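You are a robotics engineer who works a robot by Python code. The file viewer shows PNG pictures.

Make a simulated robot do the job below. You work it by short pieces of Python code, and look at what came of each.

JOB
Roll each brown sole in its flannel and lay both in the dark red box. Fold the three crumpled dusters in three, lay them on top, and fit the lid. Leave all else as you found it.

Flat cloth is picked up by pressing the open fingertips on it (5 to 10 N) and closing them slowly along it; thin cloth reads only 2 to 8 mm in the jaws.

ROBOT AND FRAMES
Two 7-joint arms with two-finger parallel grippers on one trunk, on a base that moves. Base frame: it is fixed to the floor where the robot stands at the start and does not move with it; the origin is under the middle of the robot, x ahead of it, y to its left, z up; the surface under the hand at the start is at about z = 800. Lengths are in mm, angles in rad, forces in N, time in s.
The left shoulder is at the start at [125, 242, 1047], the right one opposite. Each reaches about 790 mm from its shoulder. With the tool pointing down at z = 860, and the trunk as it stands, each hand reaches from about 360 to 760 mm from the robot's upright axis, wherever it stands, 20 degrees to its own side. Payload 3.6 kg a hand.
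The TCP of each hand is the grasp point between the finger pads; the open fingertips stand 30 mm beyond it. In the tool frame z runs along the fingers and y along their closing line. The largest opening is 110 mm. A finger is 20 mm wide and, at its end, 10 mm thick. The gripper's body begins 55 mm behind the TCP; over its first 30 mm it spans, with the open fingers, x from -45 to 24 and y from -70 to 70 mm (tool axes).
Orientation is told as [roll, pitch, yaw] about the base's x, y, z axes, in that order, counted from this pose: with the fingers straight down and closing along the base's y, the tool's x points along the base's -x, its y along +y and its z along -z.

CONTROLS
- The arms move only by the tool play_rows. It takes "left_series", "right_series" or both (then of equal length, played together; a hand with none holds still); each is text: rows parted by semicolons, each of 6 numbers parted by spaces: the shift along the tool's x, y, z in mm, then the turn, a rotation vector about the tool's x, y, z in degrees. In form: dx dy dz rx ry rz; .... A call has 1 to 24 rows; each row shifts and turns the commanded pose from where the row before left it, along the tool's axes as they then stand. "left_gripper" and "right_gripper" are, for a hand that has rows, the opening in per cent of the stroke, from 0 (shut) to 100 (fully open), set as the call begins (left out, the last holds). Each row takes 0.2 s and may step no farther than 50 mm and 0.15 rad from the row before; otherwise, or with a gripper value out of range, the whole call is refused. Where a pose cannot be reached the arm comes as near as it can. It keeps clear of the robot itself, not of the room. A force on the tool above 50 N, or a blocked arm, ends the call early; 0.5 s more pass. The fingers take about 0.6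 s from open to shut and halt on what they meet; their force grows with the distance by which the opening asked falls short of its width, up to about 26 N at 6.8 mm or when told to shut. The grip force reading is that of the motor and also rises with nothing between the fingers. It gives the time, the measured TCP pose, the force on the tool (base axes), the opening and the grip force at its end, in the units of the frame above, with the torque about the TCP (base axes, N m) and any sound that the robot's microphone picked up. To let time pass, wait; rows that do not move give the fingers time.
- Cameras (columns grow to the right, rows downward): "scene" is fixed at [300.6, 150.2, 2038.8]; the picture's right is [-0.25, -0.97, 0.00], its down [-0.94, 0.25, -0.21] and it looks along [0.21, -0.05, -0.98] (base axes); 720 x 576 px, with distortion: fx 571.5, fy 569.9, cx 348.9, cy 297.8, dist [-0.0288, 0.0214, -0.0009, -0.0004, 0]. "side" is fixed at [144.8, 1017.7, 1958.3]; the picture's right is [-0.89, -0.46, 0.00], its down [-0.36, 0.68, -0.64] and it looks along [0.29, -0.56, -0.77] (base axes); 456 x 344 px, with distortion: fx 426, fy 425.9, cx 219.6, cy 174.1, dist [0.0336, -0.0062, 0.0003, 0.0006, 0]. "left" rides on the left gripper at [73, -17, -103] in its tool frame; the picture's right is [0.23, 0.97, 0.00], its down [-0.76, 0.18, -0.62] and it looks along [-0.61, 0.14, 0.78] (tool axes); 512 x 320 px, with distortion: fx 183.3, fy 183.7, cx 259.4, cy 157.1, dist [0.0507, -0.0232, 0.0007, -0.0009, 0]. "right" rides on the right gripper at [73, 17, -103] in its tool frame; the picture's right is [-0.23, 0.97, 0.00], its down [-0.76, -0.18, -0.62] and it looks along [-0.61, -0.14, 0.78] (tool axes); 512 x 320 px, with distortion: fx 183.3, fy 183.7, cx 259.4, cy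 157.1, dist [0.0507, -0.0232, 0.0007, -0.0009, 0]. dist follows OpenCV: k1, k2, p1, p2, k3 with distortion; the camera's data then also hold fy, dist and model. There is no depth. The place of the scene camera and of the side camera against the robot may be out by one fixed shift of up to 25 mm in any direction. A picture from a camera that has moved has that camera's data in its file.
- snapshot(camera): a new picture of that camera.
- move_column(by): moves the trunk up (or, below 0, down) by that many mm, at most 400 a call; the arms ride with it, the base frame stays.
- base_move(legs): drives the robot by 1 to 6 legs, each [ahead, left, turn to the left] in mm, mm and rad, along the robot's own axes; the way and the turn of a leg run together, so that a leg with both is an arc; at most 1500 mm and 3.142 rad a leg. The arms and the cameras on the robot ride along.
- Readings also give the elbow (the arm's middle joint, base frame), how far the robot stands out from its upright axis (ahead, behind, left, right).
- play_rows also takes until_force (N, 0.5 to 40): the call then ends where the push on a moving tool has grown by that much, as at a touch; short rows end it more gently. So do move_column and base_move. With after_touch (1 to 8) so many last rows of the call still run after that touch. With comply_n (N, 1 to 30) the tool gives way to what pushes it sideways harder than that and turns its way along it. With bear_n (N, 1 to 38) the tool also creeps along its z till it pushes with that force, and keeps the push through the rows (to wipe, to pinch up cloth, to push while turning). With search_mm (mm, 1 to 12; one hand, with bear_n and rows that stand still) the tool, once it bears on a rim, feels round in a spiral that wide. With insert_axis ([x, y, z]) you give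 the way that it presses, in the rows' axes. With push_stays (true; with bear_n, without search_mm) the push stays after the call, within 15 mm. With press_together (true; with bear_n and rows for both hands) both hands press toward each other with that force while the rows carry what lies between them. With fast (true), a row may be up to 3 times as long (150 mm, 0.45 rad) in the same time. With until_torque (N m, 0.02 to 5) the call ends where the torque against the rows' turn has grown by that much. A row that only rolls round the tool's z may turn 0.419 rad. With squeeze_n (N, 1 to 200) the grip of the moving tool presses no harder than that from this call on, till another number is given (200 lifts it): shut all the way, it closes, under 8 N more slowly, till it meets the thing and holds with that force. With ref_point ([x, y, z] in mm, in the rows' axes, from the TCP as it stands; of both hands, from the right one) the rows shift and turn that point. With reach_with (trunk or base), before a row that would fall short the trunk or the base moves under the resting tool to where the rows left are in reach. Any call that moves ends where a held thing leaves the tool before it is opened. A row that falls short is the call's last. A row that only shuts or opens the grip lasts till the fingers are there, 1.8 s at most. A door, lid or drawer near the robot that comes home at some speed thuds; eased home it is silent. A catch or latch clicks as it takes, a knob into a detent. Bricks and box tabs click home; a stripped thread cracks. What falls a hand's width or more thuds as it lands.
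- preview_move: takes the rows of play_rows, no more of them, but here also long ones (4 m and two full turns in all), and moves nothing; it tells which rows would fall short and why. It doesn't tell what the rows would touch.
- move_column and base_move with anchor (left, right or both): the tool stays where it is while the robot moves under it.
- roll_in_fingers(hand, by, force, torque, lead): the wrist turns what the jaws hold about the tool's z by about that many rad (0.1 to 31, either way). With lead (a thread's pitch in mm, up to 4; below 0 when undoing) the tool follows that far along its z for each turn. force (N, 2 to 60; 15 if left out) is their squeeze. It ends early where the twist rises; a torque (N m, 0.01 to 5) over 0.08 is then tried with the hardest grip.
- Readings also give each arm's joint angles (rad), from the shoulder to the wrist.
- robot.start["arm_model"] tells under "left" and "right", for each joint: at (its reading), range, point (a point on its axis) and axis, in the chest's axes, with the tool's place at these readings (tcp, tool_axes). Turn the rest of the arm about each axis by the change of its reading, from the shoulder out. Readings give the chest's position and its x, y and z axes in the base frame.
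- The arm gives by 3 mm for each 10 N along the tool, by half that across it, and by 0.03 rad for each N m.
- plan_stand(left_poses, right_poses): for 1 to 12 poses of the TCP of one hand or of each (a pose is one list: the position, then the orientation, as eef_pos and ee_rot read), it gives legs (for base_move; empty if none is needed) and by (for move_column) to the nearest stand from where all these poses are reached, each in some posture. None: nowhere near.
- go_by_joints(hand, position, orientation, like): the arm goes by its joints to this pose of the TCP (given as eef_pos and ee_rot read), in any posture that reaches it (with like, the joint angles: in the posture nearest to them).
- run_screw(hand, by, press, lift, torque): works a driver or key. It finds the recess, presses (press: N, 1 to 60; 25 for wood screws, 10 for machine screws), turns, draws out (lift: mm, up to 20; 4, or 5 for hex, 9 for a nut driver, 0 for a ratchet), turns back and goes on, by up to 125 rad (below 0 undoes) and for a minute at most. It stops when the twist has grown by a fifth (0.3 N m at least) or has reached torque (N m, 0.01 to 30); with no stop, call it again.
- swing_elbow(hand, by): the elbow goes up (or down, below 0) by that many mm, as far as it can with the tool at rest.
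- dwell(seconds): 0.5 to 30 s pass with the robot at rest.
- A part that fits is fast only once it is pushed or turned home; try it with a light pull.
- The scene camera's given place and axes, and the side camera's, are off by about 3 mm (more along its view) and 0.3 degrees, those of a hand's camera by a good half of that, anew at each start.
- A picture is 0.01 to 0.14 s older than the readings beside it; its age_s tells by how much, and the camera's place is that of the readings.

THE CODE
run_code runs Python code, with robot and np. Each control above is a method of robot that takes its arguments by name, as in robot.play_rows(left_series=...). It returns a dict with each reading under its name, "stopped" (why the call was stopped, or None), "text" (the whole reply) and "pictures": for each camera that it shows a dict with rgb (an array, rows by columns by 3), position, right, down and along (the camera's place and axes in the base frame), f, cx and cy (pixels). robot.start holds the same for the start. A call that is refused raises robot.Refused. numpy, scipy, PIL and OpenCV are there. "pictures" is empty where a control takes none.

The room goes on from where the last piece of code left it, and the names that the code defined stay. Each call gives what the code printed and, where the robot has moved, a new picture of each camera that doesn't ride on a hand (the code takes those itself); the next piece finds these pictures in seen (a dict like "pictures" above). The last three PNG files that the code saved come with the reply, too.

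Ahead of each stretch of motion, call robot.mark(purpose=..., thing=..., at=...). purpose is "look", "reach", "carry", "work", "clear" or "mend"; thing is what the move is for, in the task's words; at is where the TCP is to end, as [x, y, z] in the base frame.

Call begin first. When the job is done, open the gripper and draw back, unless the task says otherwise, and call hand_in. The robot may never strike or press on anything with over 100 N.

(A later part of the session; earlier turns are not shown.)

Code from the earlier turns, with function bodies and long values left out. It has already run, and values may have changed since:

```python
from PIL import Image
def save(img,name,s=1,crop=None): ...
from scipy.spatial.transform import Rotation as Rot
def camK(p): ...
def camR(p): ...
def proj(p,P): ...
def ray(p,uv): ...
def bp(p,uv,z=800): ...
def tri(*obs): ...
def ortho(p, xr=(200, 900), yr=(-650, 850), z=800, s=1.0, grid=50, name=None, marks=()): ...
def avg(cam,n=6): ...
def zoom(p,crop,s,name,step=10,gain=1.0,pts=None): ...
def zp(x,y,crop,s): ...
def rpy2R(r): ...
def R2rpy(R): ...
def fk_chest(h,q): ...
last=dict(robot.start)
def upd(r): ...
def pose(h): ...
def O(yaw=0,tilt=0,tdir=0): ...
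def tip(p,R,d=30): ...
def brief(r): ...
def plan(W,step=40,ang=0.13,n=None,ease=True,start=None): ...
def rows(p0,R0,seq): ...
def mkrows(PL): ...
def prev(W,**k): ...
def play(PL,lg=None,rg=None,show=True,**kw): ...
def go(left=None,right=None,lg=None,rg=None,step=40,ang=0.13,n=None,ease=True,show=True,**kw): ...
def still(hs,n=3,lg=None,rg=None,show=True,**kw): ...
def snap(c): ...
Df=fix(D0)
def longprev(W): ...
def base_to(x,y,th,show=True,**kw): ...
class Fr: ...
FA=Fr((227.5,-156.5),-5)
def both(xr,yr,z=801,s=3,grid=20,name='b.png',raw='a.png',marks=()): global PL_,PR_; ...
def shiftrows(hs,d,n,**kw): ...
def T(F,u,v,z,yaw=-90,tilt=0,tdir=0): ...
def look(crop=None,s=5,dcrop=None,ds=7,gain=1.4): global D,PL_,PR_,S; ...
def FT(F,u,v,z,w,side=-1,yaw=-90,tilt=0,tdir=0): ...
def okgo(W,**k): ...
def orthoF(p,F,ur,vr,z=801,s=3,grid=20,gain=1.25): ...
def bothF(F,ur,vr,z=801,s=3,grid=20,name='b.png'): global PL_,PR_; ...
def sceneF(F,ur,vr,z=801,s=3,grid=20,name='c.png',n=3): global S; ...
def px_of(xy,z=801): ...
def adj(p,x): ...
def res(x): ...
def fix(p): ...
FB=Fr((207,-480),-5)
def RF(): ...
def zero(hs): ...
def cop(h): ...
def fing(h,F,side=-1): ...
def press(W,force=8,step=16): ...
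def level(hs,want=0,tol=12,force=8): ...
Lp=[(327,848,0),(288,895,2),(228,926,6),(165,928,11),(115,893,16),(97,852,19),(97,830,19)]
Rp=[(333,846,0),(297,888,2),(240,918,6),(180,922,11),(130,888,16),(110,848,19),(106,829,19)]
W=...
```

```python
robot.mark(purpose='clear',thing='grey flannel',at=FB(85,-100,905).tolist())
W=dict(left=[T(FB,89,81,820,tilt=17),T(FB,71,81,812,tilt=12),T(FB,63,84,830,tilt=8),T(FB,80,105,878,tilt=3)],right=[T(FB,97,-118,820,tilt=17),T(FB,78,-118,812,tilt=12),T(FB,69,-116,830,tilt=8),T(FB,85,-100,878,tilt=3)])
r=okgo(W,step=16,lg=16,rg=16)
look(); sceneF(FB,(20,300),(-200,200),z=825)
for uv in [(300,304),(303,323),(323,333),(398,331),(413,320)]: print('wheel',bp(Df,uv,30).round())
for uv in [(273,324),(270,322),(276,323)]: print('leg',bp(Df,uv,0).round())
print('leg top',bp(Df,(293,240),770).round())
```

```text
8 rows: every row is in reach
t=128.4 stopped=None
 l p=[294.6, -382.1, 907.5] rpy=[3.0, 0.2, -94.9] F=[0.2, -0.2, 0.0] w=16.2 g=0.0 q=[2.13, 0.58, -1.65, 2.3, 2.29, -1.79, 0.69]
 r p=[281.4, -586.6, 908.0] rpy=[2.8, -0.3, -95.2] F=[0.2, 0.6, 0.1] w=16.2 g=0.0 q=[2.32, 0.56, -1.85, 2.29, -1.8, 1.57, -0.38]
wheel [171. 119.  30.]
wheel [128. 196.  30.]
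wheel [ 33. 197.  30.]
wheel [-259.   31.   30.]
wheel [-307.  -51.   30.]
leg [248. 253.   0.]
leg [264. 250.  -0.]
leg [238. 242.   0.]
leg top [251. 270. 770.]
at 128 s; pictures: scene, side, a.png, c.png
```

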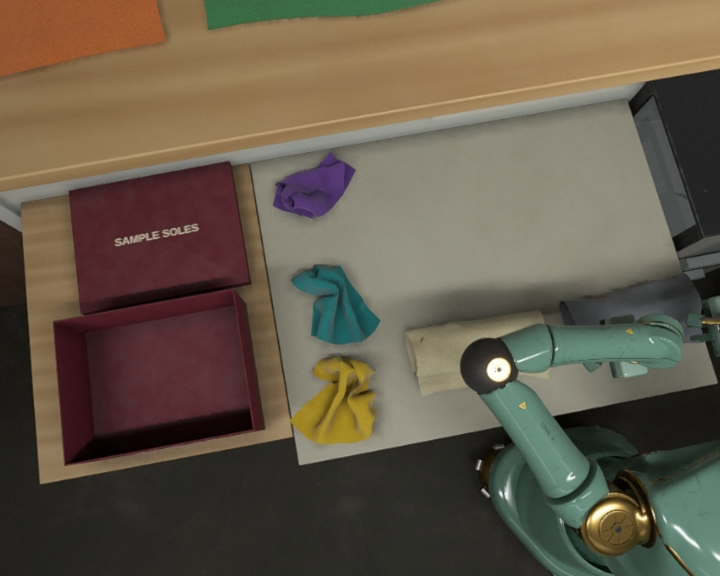

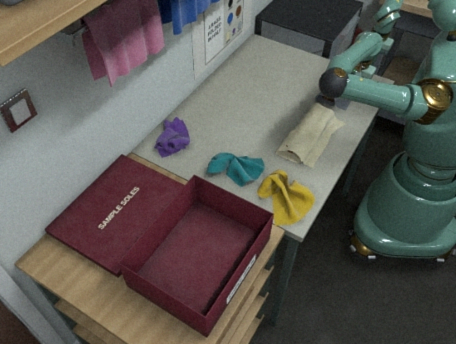

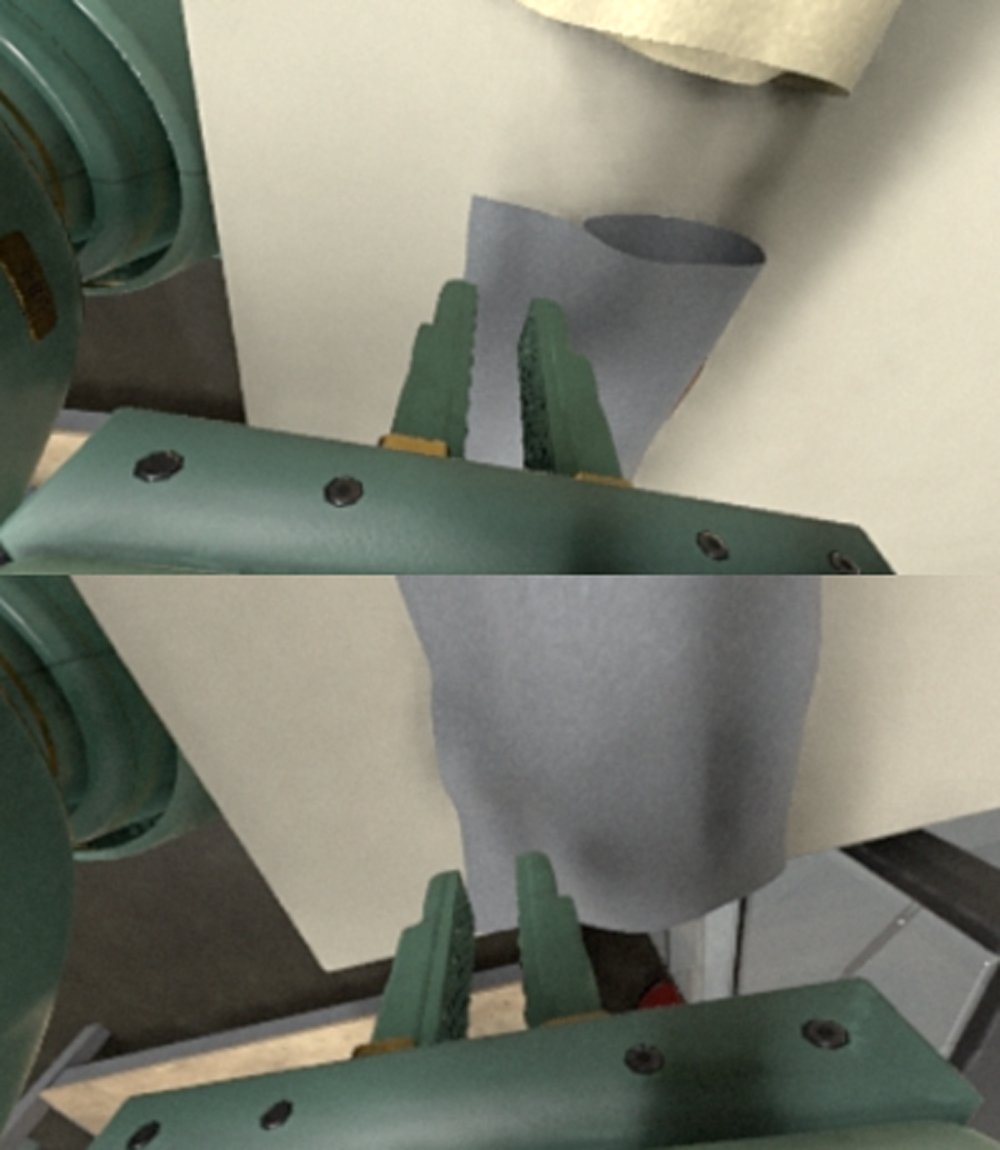

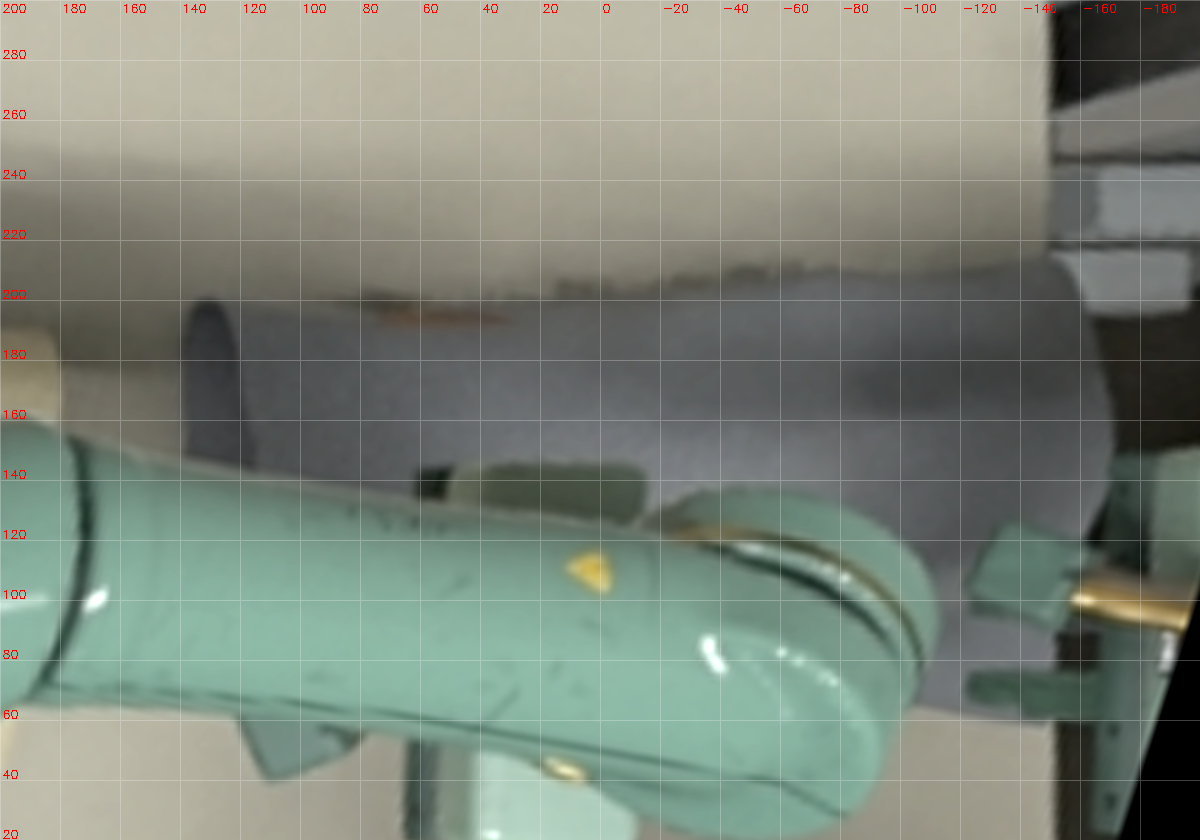

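```python
robot.mark(purpose='reach',thing='both rolled soles',at=FB(156,2,838).tolist())
W=dict(left=[(FA(140,-90,915),O(-95)),(FA(152,-27,895),O(-95))],right=[(FB(130,-35,912),O(-95)),(FB(155,2,895),O(-95))])
r=okgo(W,step=42,lg=110,rg=110)
PL_=snap('left'); PR_=snap('right')
Image.fromarray(np.vstack([orthoF(PL_,FA,(40,240),(-180,120),815,3),orthoF(PR_,FB,(40,240),(-180,120),815,3)])).save('b.png')
```

```text
6 rows: every row is in reach
t=130.0 stopped=None
 l p=[375.7, -196.1, 894.6] rpy=[0.1, -0.2, -95.1] F=[0.7, -0.2, -0.1] w=109.5 g=0.0 q=[2.01, 1.16, -1.62, 2.14, 2.31, -1.96, 0.05]
 r p=[361.1, -491.4, 895.1] rpy=[-0.1, -0.3, -95.1] F=[0.2, 0.3, 0.0] w=110.0 g=0.0 q=[2.21, 0.22, -1.84, 1.79, -1.74, 1.58, -0.54]
at 130 s; pictures: scene, side, b.png
```

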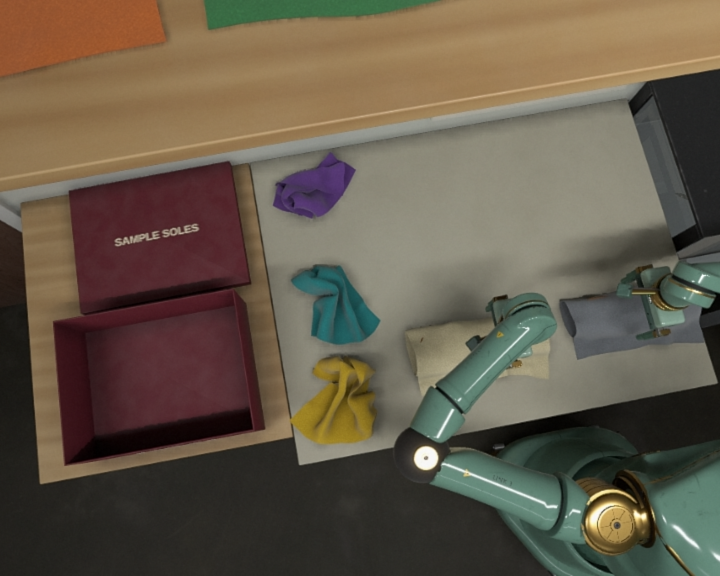

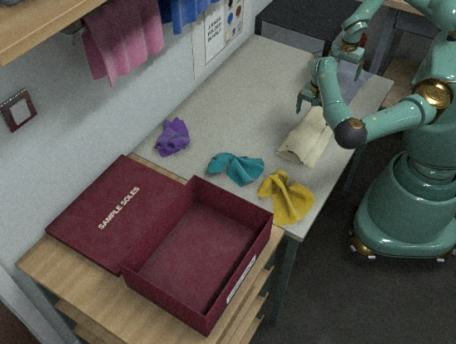

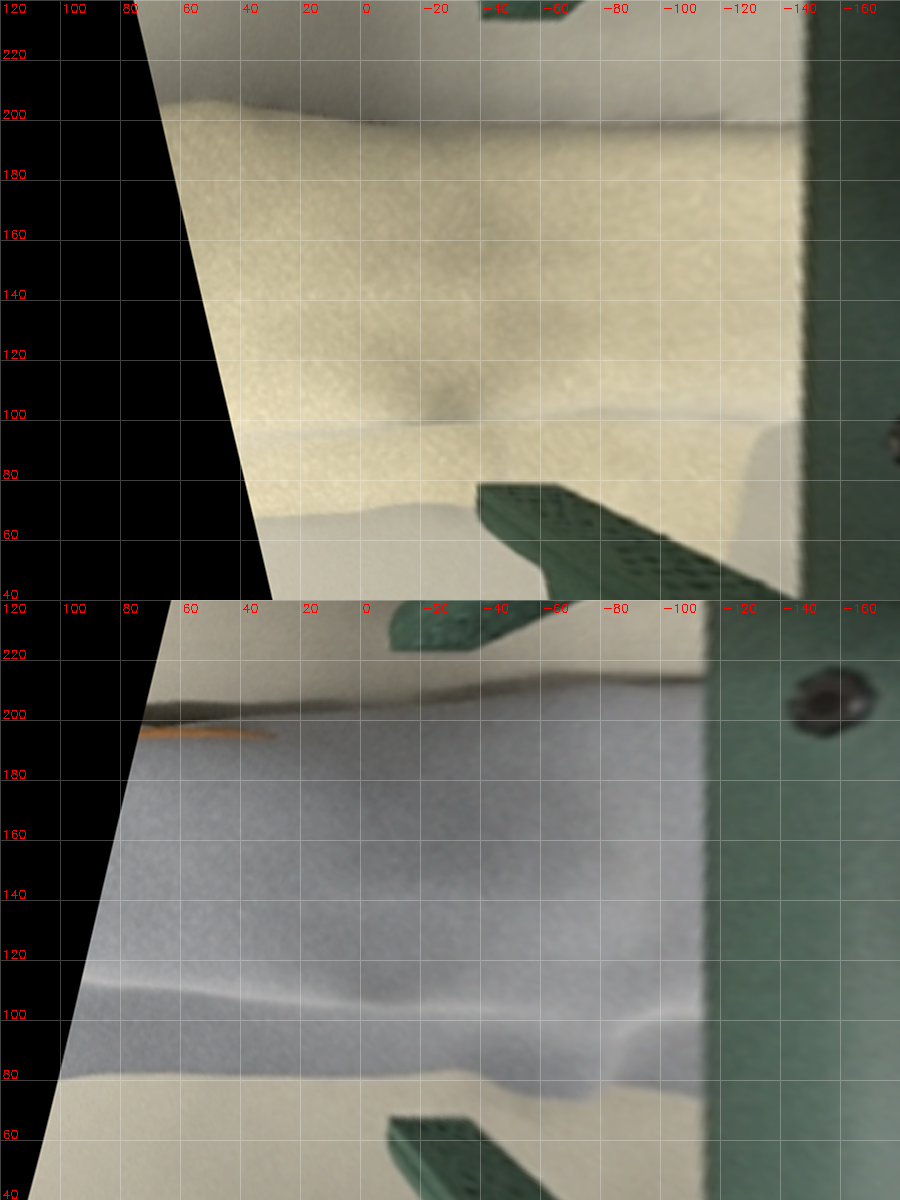

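```python
r=go(left=[(FA(150,-27,839),O(-95))],right=[(FB(155,2,838),O(-95))],step=22)
r=shiftrows(['left','right'],FB.u*4,3,extra=2,lg=0,rg=0,squeeze_n=22)
look()
```

```text
t=131.2 stopped=None
 l p=[374.4, -196.7, 838.4] rpy=[0.0, 0.0, -94.6] F=[0.0, 0.0, 0.0] w=109.5 g=0.1 q=[1.86, 1.16, -1.63, 2.15, 2.11, -1.83, 0.0]
 r p=[361.9, -491.7, 837.7] rpy=[0.0, 0.2, -94.6] F=[0.4, 0.6, 0.1] w=110.0 g=0.1 q=[2.1, 0.21, -1.9, 1.8, -1.83, 1.48, -0.48]
t=132.6 stopped=None
 l p=[378.8, -197.2, 839.0] rpy=[0.0, -0.2, -94.5] F=[-0.5, 0.2, 0.1] w=80.2 g=20.5 q=[1.86, 1.15, -1.63, 2.13, 2.11, -1.83, -0.01]
 r p=[366.3, -491.7, 837.8] rpy=[-0.2, 0.1, -94.6] F=[-0.3, 0.5, -0.3] w=81.2 g=20.3 q=[2.1, 0.2, -1.9, 1.78, -1.82, 1.48, -0.5]
at 133 s; pictures: scene, side, a.png
```

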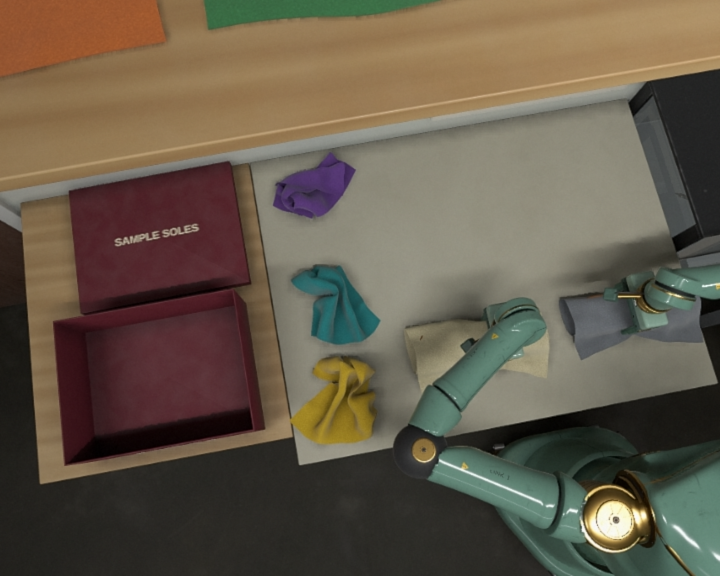

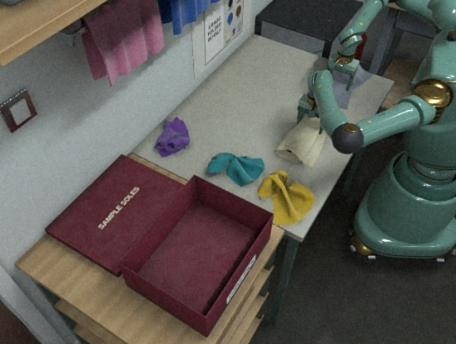

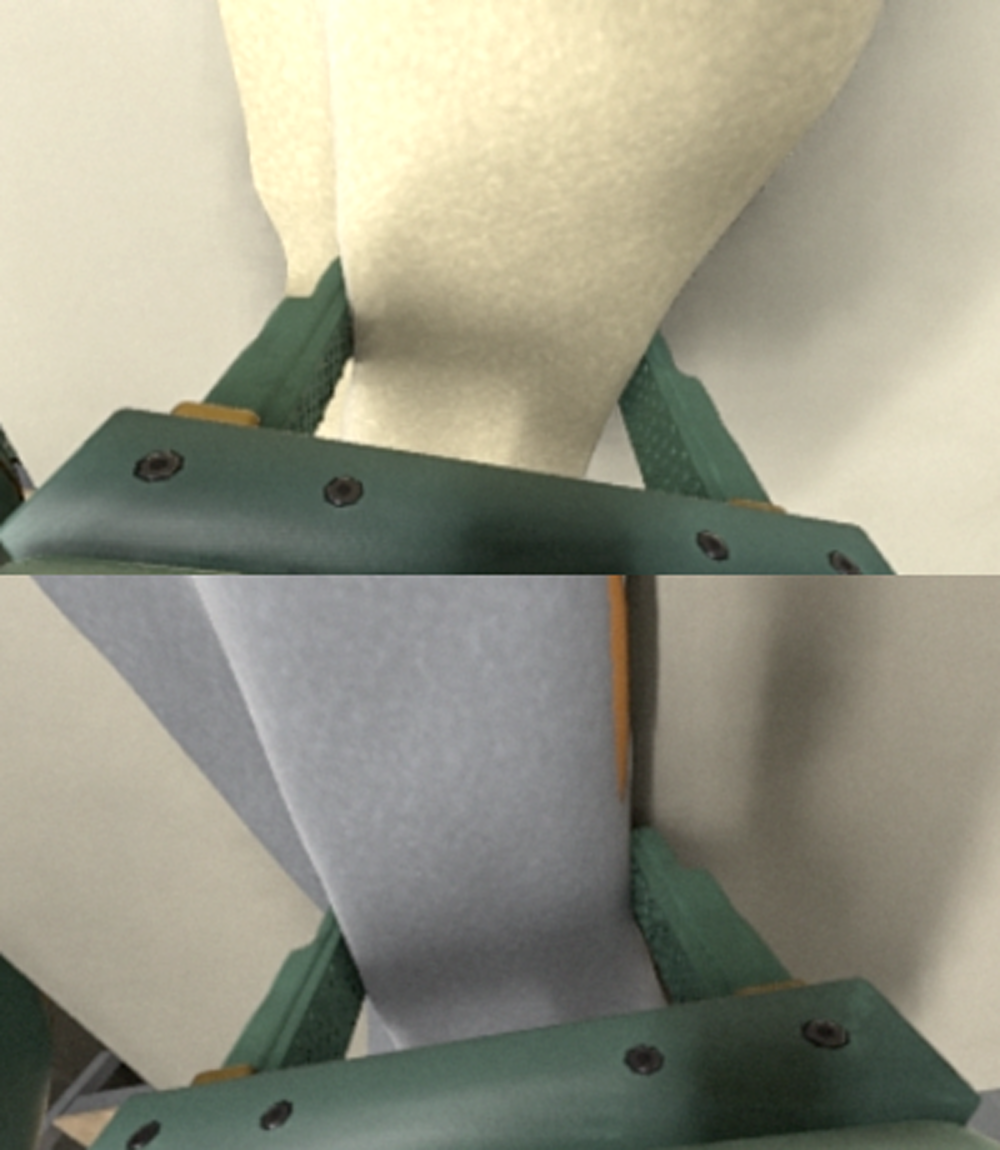

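```python
BX=Fr((468,486.5),-4.2)
robot.mark(purpose='carry',thing='rolled soles to the dark red box',at=BX(55,-30,842).tolist())
F=RF(); print(F.inv(pose('left')[0]),F.inv(pose('right')[0]))
yaw=O(F.deg-90)
W=dict(left=[(pose('left')[0]+[0,0,45],pose('left')[1]),(F(520,225,975),yaw),(F(575,125,1035),yaw)],right=[(pose('right')[0]+[0,0,45],pose('right')[1]),(F(470,-75,975),yaw),(F(460,-200,1020),yaw)])
r=okgo(W,step=35); print(last['left_elbow'],last['right_elbow'],last['stands out'])
look()
```

```text
[463.1 291.8 839. ] [474.7  -2.7 837.8]
10 rows: every row is in reach
t=135.2 stopped=None
 l p=[476.1, -373.7, 1034.3] rpy=[0.2, 0.2, -94.9] F=[0.2, -0.1, -2.6] w=80.2 g=20.8 q=[2.27, 0.43, -1.62, 1.4, 2.67, -2.18, 0.19]
 r p=[333.4, -687.8, 1019.4] rpy=[0.2, 0.2, -94.8] F=[0.2, 0.7, -2.5] w=81.2 g=20.0 q=[2.59, 0.81, -1.91, 2.01, -1.66, 1.89, -1.07]
[316.9, -139.1, 1165.1] [161.1, -921.9, 1197.0] [630.0, 330.0, 410.0, 520.0]
at 135 s; pictures: scene, side, a.png
```

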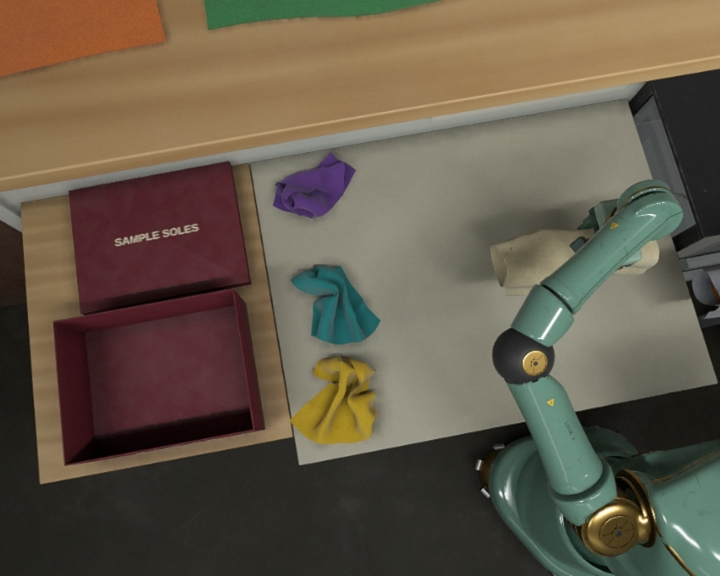

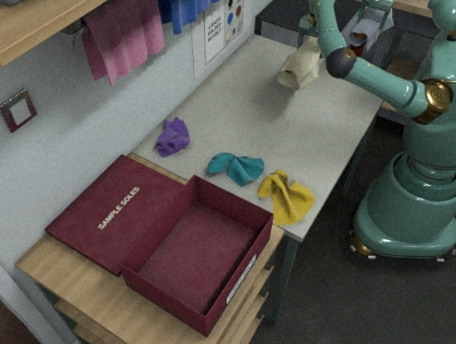

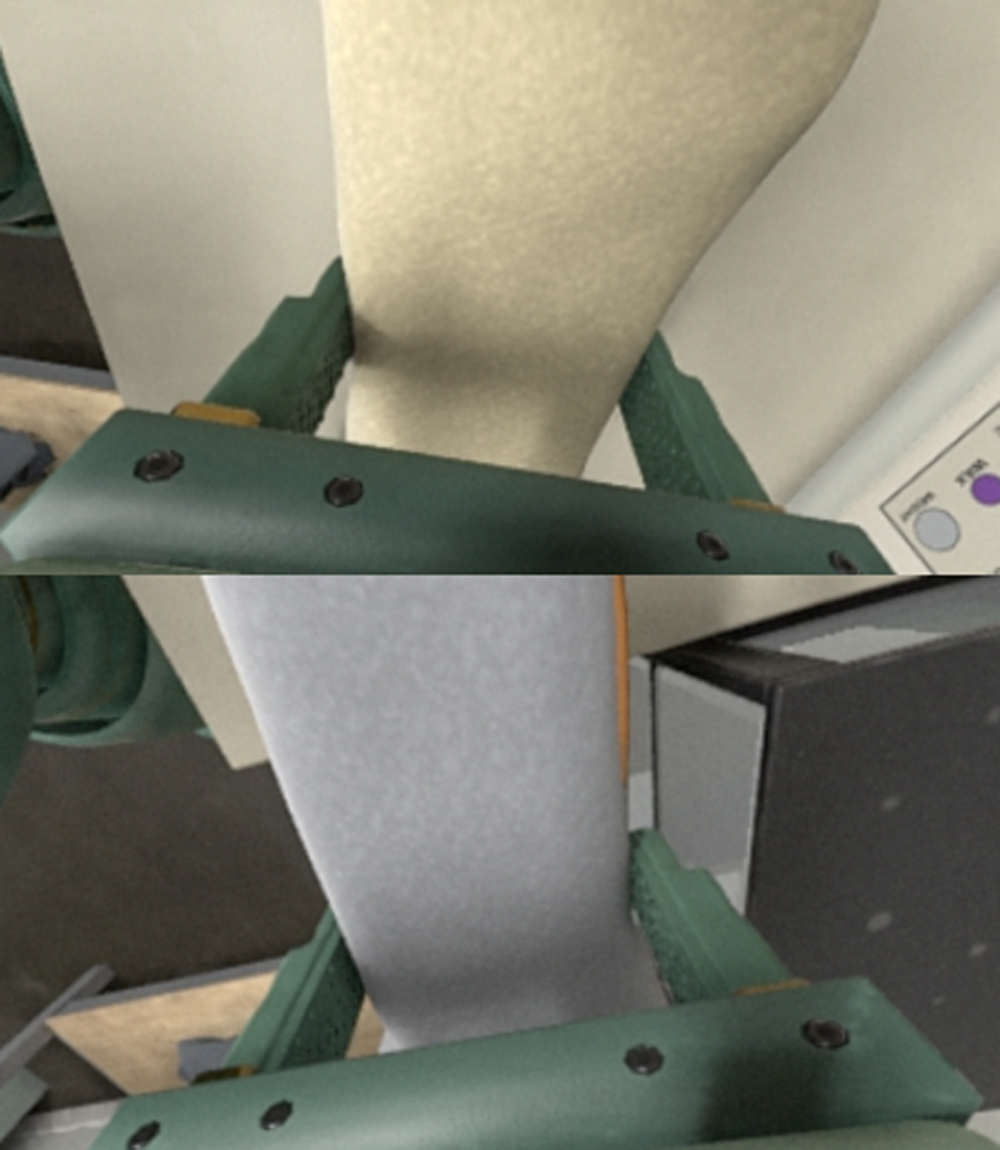

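```python
Sd=fix(avg('scene',8)); Dd=fix(avg('side',8))
b=BX(-520,-155,0); r=base_to(b[0],b[1],np.radians(-4.2))
print(BX.inv(pose('left')[0]))
PL_=avg('left',3); PR_=avg('right',3)
Image.fromarray(np.vstack([orthoF(PL_,BX,(-170,170),(-260,260),938,2.2),orthoF(PR_,BX,(-170,170),(-260,260),938,2.2)])).save('b.png')
save(np.vstack([PL_['rgb'],PR_['rgb']]),'a.png',2)
```

```text
t=161.1 stopped=None
 l p=[518.4, 456.9, 1034.2] rpy=[0.1, 0.2, -94.2] F=[0.4, -0.1, -2.2] w=80.2 g=20.3 q=[2.27, 0.43, -1.62, 1.4, 2.67, -2.18, 0.19]
 r p=[379.8, 141.4, 1019.3] rpy=[0.3, 0.3, -94.1] F=[0.5, 0.4, -2.5] w=81.2 g=20.8 q=[2.59, 0.81, -1.91, 2.01, -1.66, 1.89, -1.07]
 base [-64.6, 370.9, -0.075]
[  52.4  -25.8 1034.2]
at 162 s; pictures: scene, side, b.png, a.png
```

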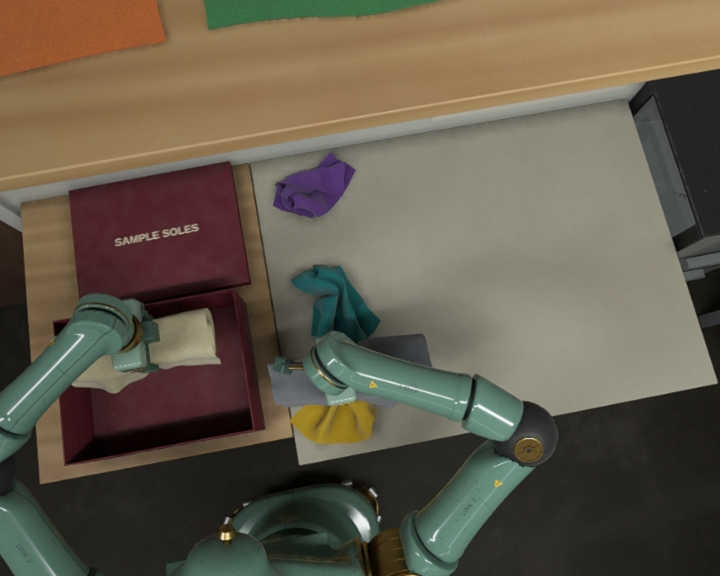

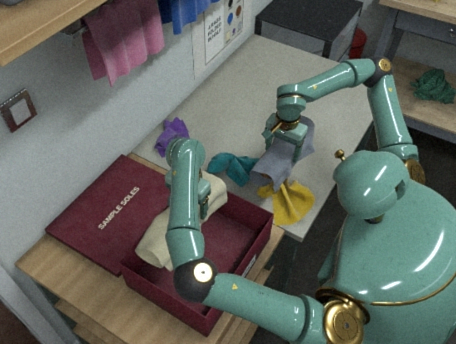

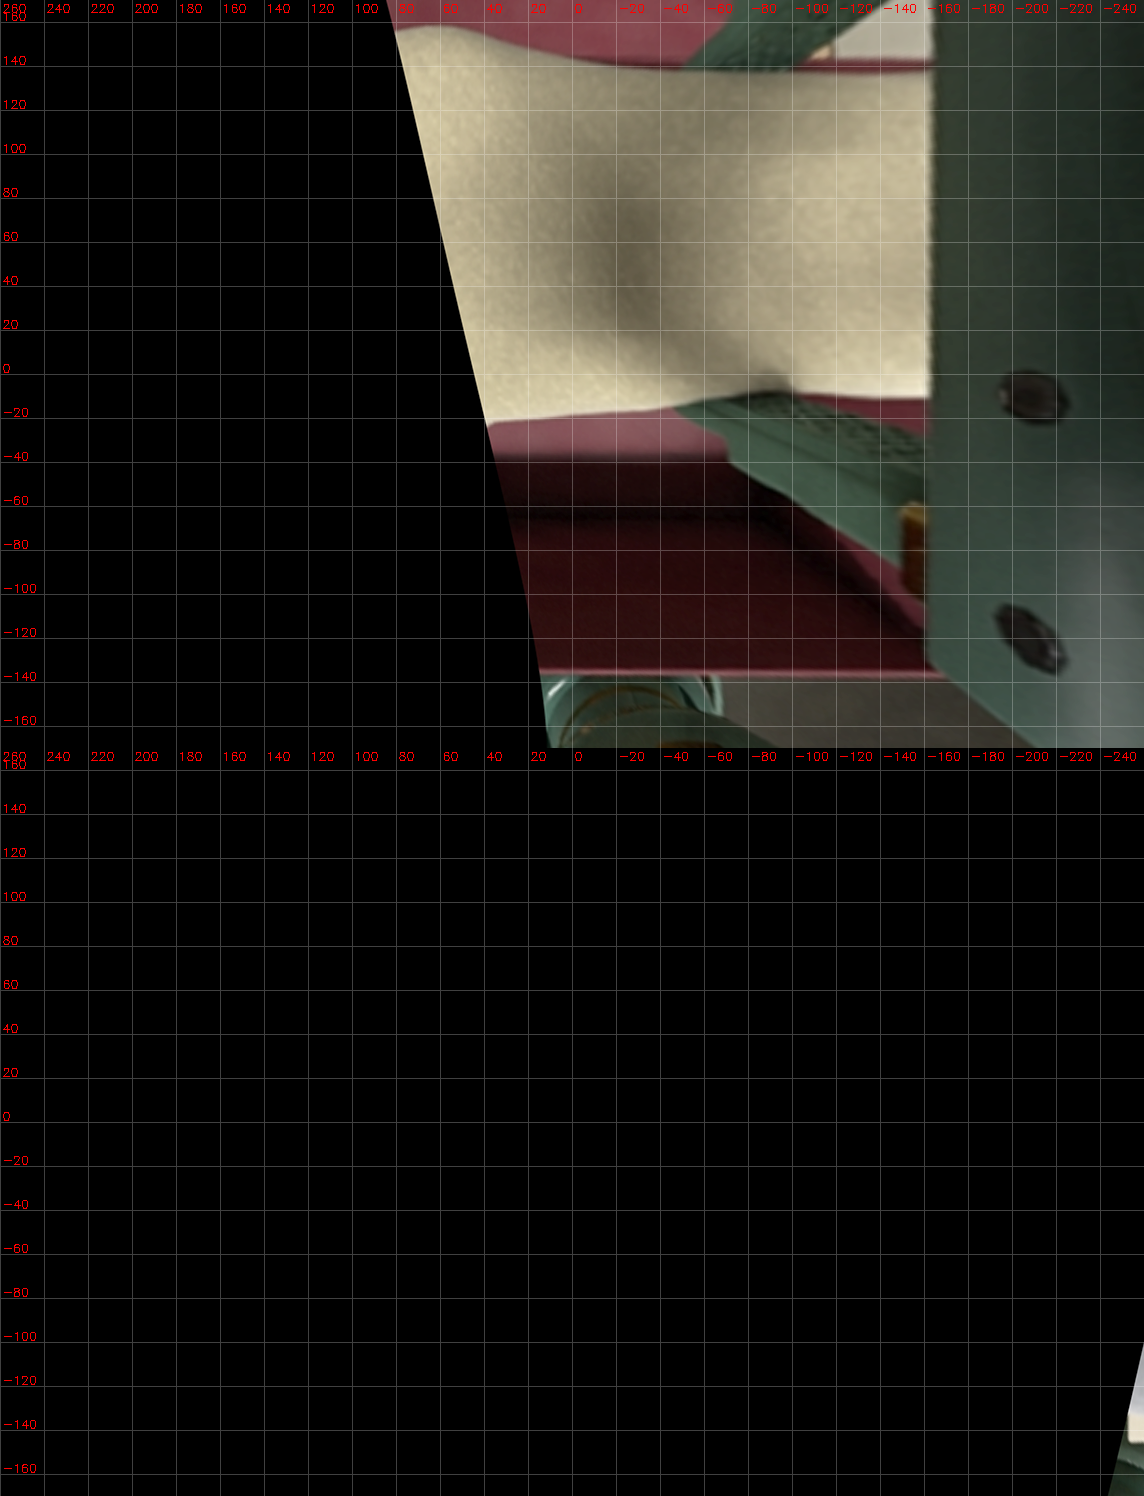

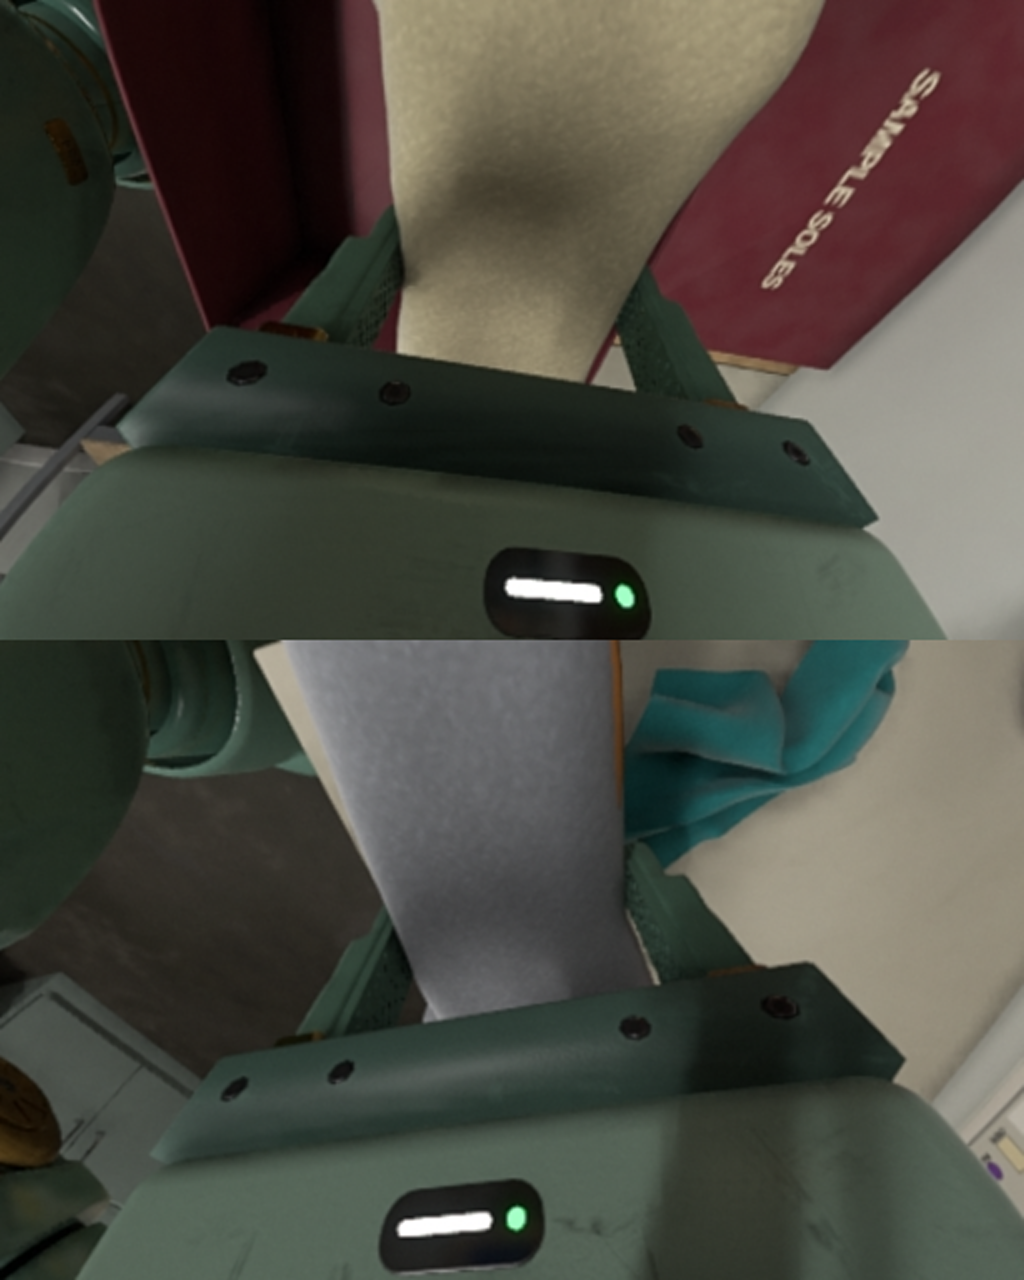

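```python
r=okgo(dict(left=[(BX(57,-28,960),O(-94.2)),(BX(58,-28,885),O(-94.2))]),step=35); print(BX.inv(last['left_elbow']))
look(); sceneF(BX,(-170,170),(-260,260),z=870,s=2.2)
```

```text
6 rows: every row is in reach
t=164.5 stopped=None
 l p=[523.6, 454.7, 885.1] rpy=[0.1, 0.1, -94.3] F=[0.3, -0.1, -2.3] w=80.2 g=20.6 q=[1.95, 0.48, -1.6, 1.54, 2.26, -1.92, 0.11]
 r p=[379.8, 141.5, 1019.3] rpy=[0.3, 0.3, -94.1] F=[0.2, 0.6, -2.6] w=81.2 g=20.1 q=[2.59, 0.81, -1.91, 2.01, -1.66, 1.89, -1.07]
[-108.8  209.9 1071.7]
at 165 s; pictures: scene, side, a.png, c.png
```

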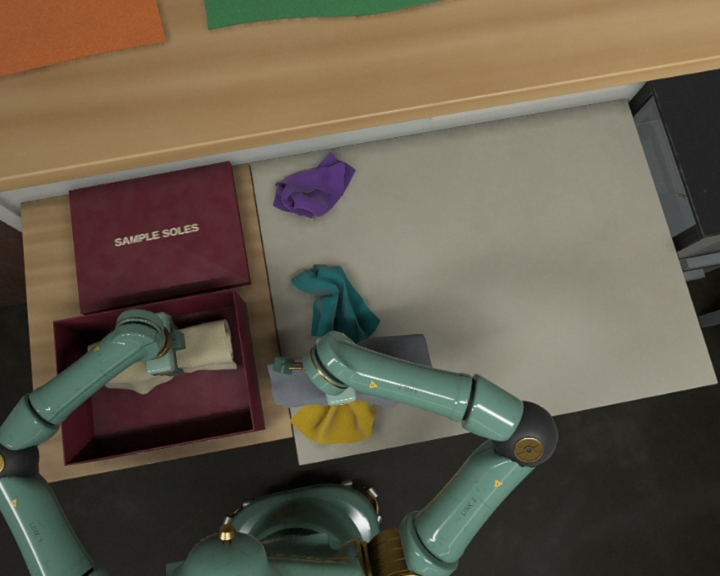

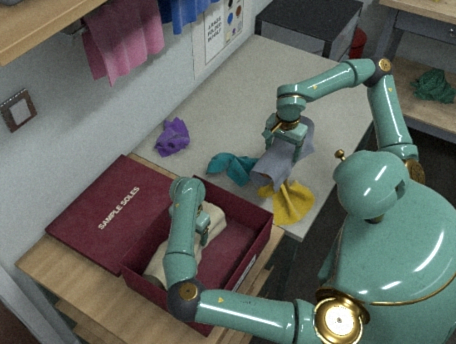

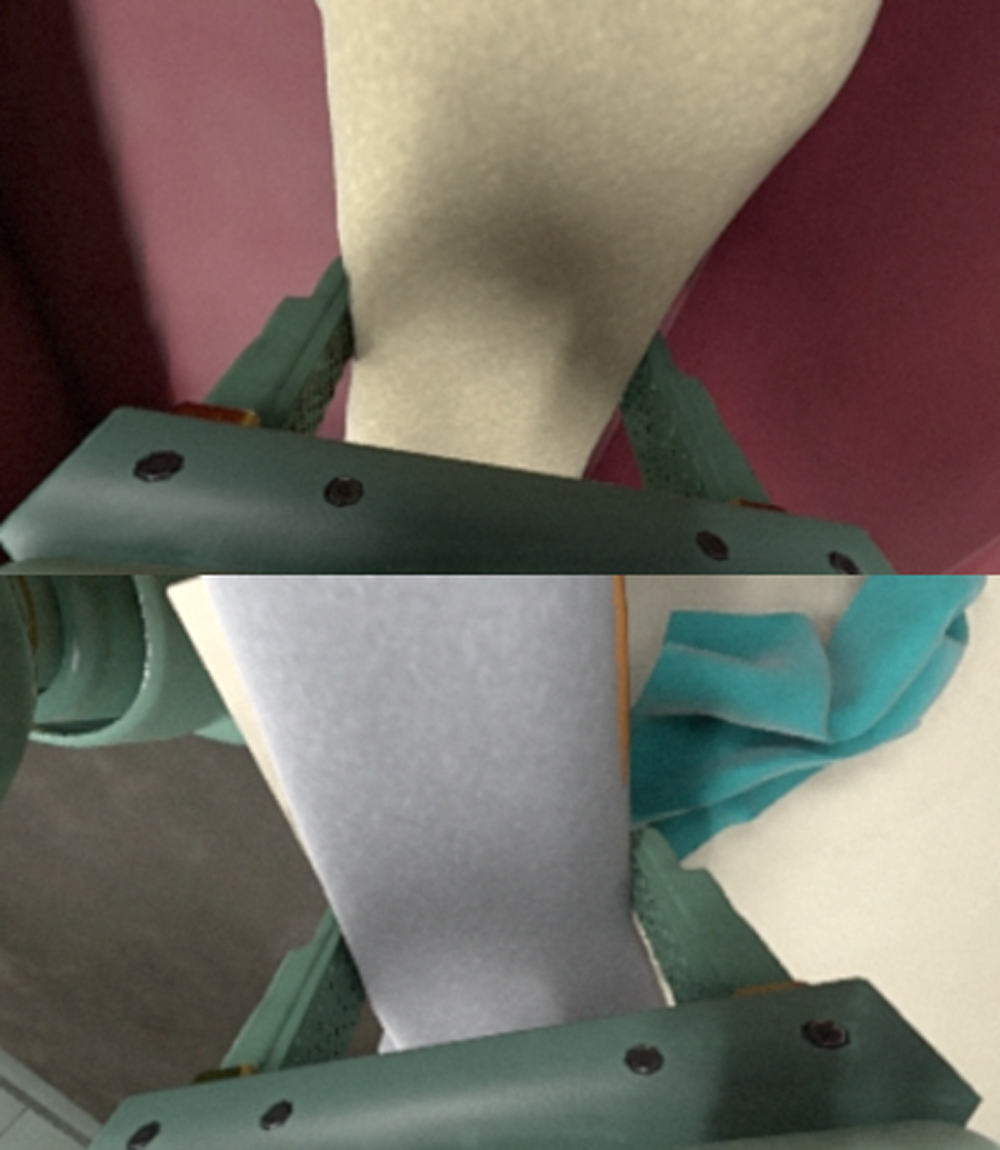

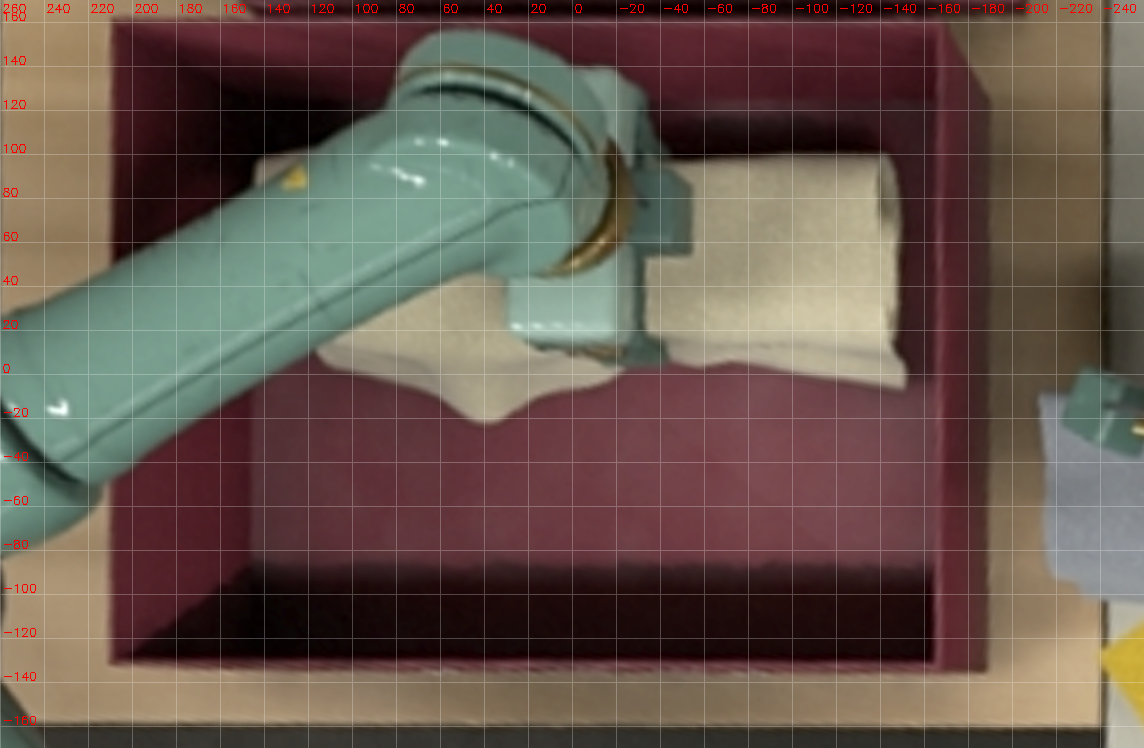

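```python
r=go(left=[(BX(60,-28,852),O(-94.2))],step=20,show=False)
r=go(left=[(BX(60,-28,836),O(-94.2))],step=6,until_force=4); print(BX.inv(last['left_elbow']))
robot.mark(purpose='clear',thing='beige roll',at=BX(60,200,1040).tolist())
r=still(['left'],n=2,lg=104,show=False)
r=okgo(dict(left=[(BX(59,-28,905),O(-94.2)),(BX(55,-20,985),O(-94.2))]),step=40,show=False)
robot.mark(purpose='carry',thing='grey roll into the dark red box',at=BX(-56,20,842).tolist())
W=dict(left=[(BX(50,90,1030),O(-94.2)),(BX(30,230,1040),O(-94.2))],right=[(BX(-62,-170,1030),O(-94.2)),(BX(-50,18,1020),O(-94.2))])
r=okgo(W,step=40); print(BX.inv(last['right_elbow']))
look(); sceneF(BX,(-170,170),(-260,260),z=825,s=2.2)
```

```text
t=167.0 stopped=stopped in row 4 (left hand): the force on the tool changed by as much as was asked; the commanded pose now lies on the row's line, as far along as the tool got
 l p=[525.6, 454.2, 843.2] rpy=[0.0, 0.0, -94.1] F=[0.3, -0.3, -2.0] w=80.2 g=20.4 q=[1.86, 0.47, -1.6, 1.53, 2.15, -1.86, 0.08]
 r p=[379.6, 141.4, 1019.4] rpy=[0.3, 0.3, -94.1] F=[0.4, 0.6, -2.7] w=81.2 g=19.9 q=[2.59, 0.81, -1.91, 2.01, -1.66, 1.89, -1.07]
[-107.5  208.2 1044.8]
5 rows: every row is in reach
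11 rows: every row is in reach
t=172.5 stopped=None
 l p=[515.1, 714.1, 1038.6] rpy=[-0.1, -0.3, -94.5] F=[0.3, 0.0, -0.1] w=104.2 g=0.1 q=[2.31, 0.99, -1.64, 1.47, 2.72, -2.43, -0.14]
 r p=[418.6, 508.6, 1020.2] rpy=[0.1, -0.1, -94.1] F=[0.5, 0.5, -2.5] w=81.2 g=20.3 q=[2.42, -0.37, -1.75, 0.96, -1.56, 1.92, -0.91]
[-156.2 -250.6 1191.8]
at 173 s; pictures: scene, side, a.png, c.png
```

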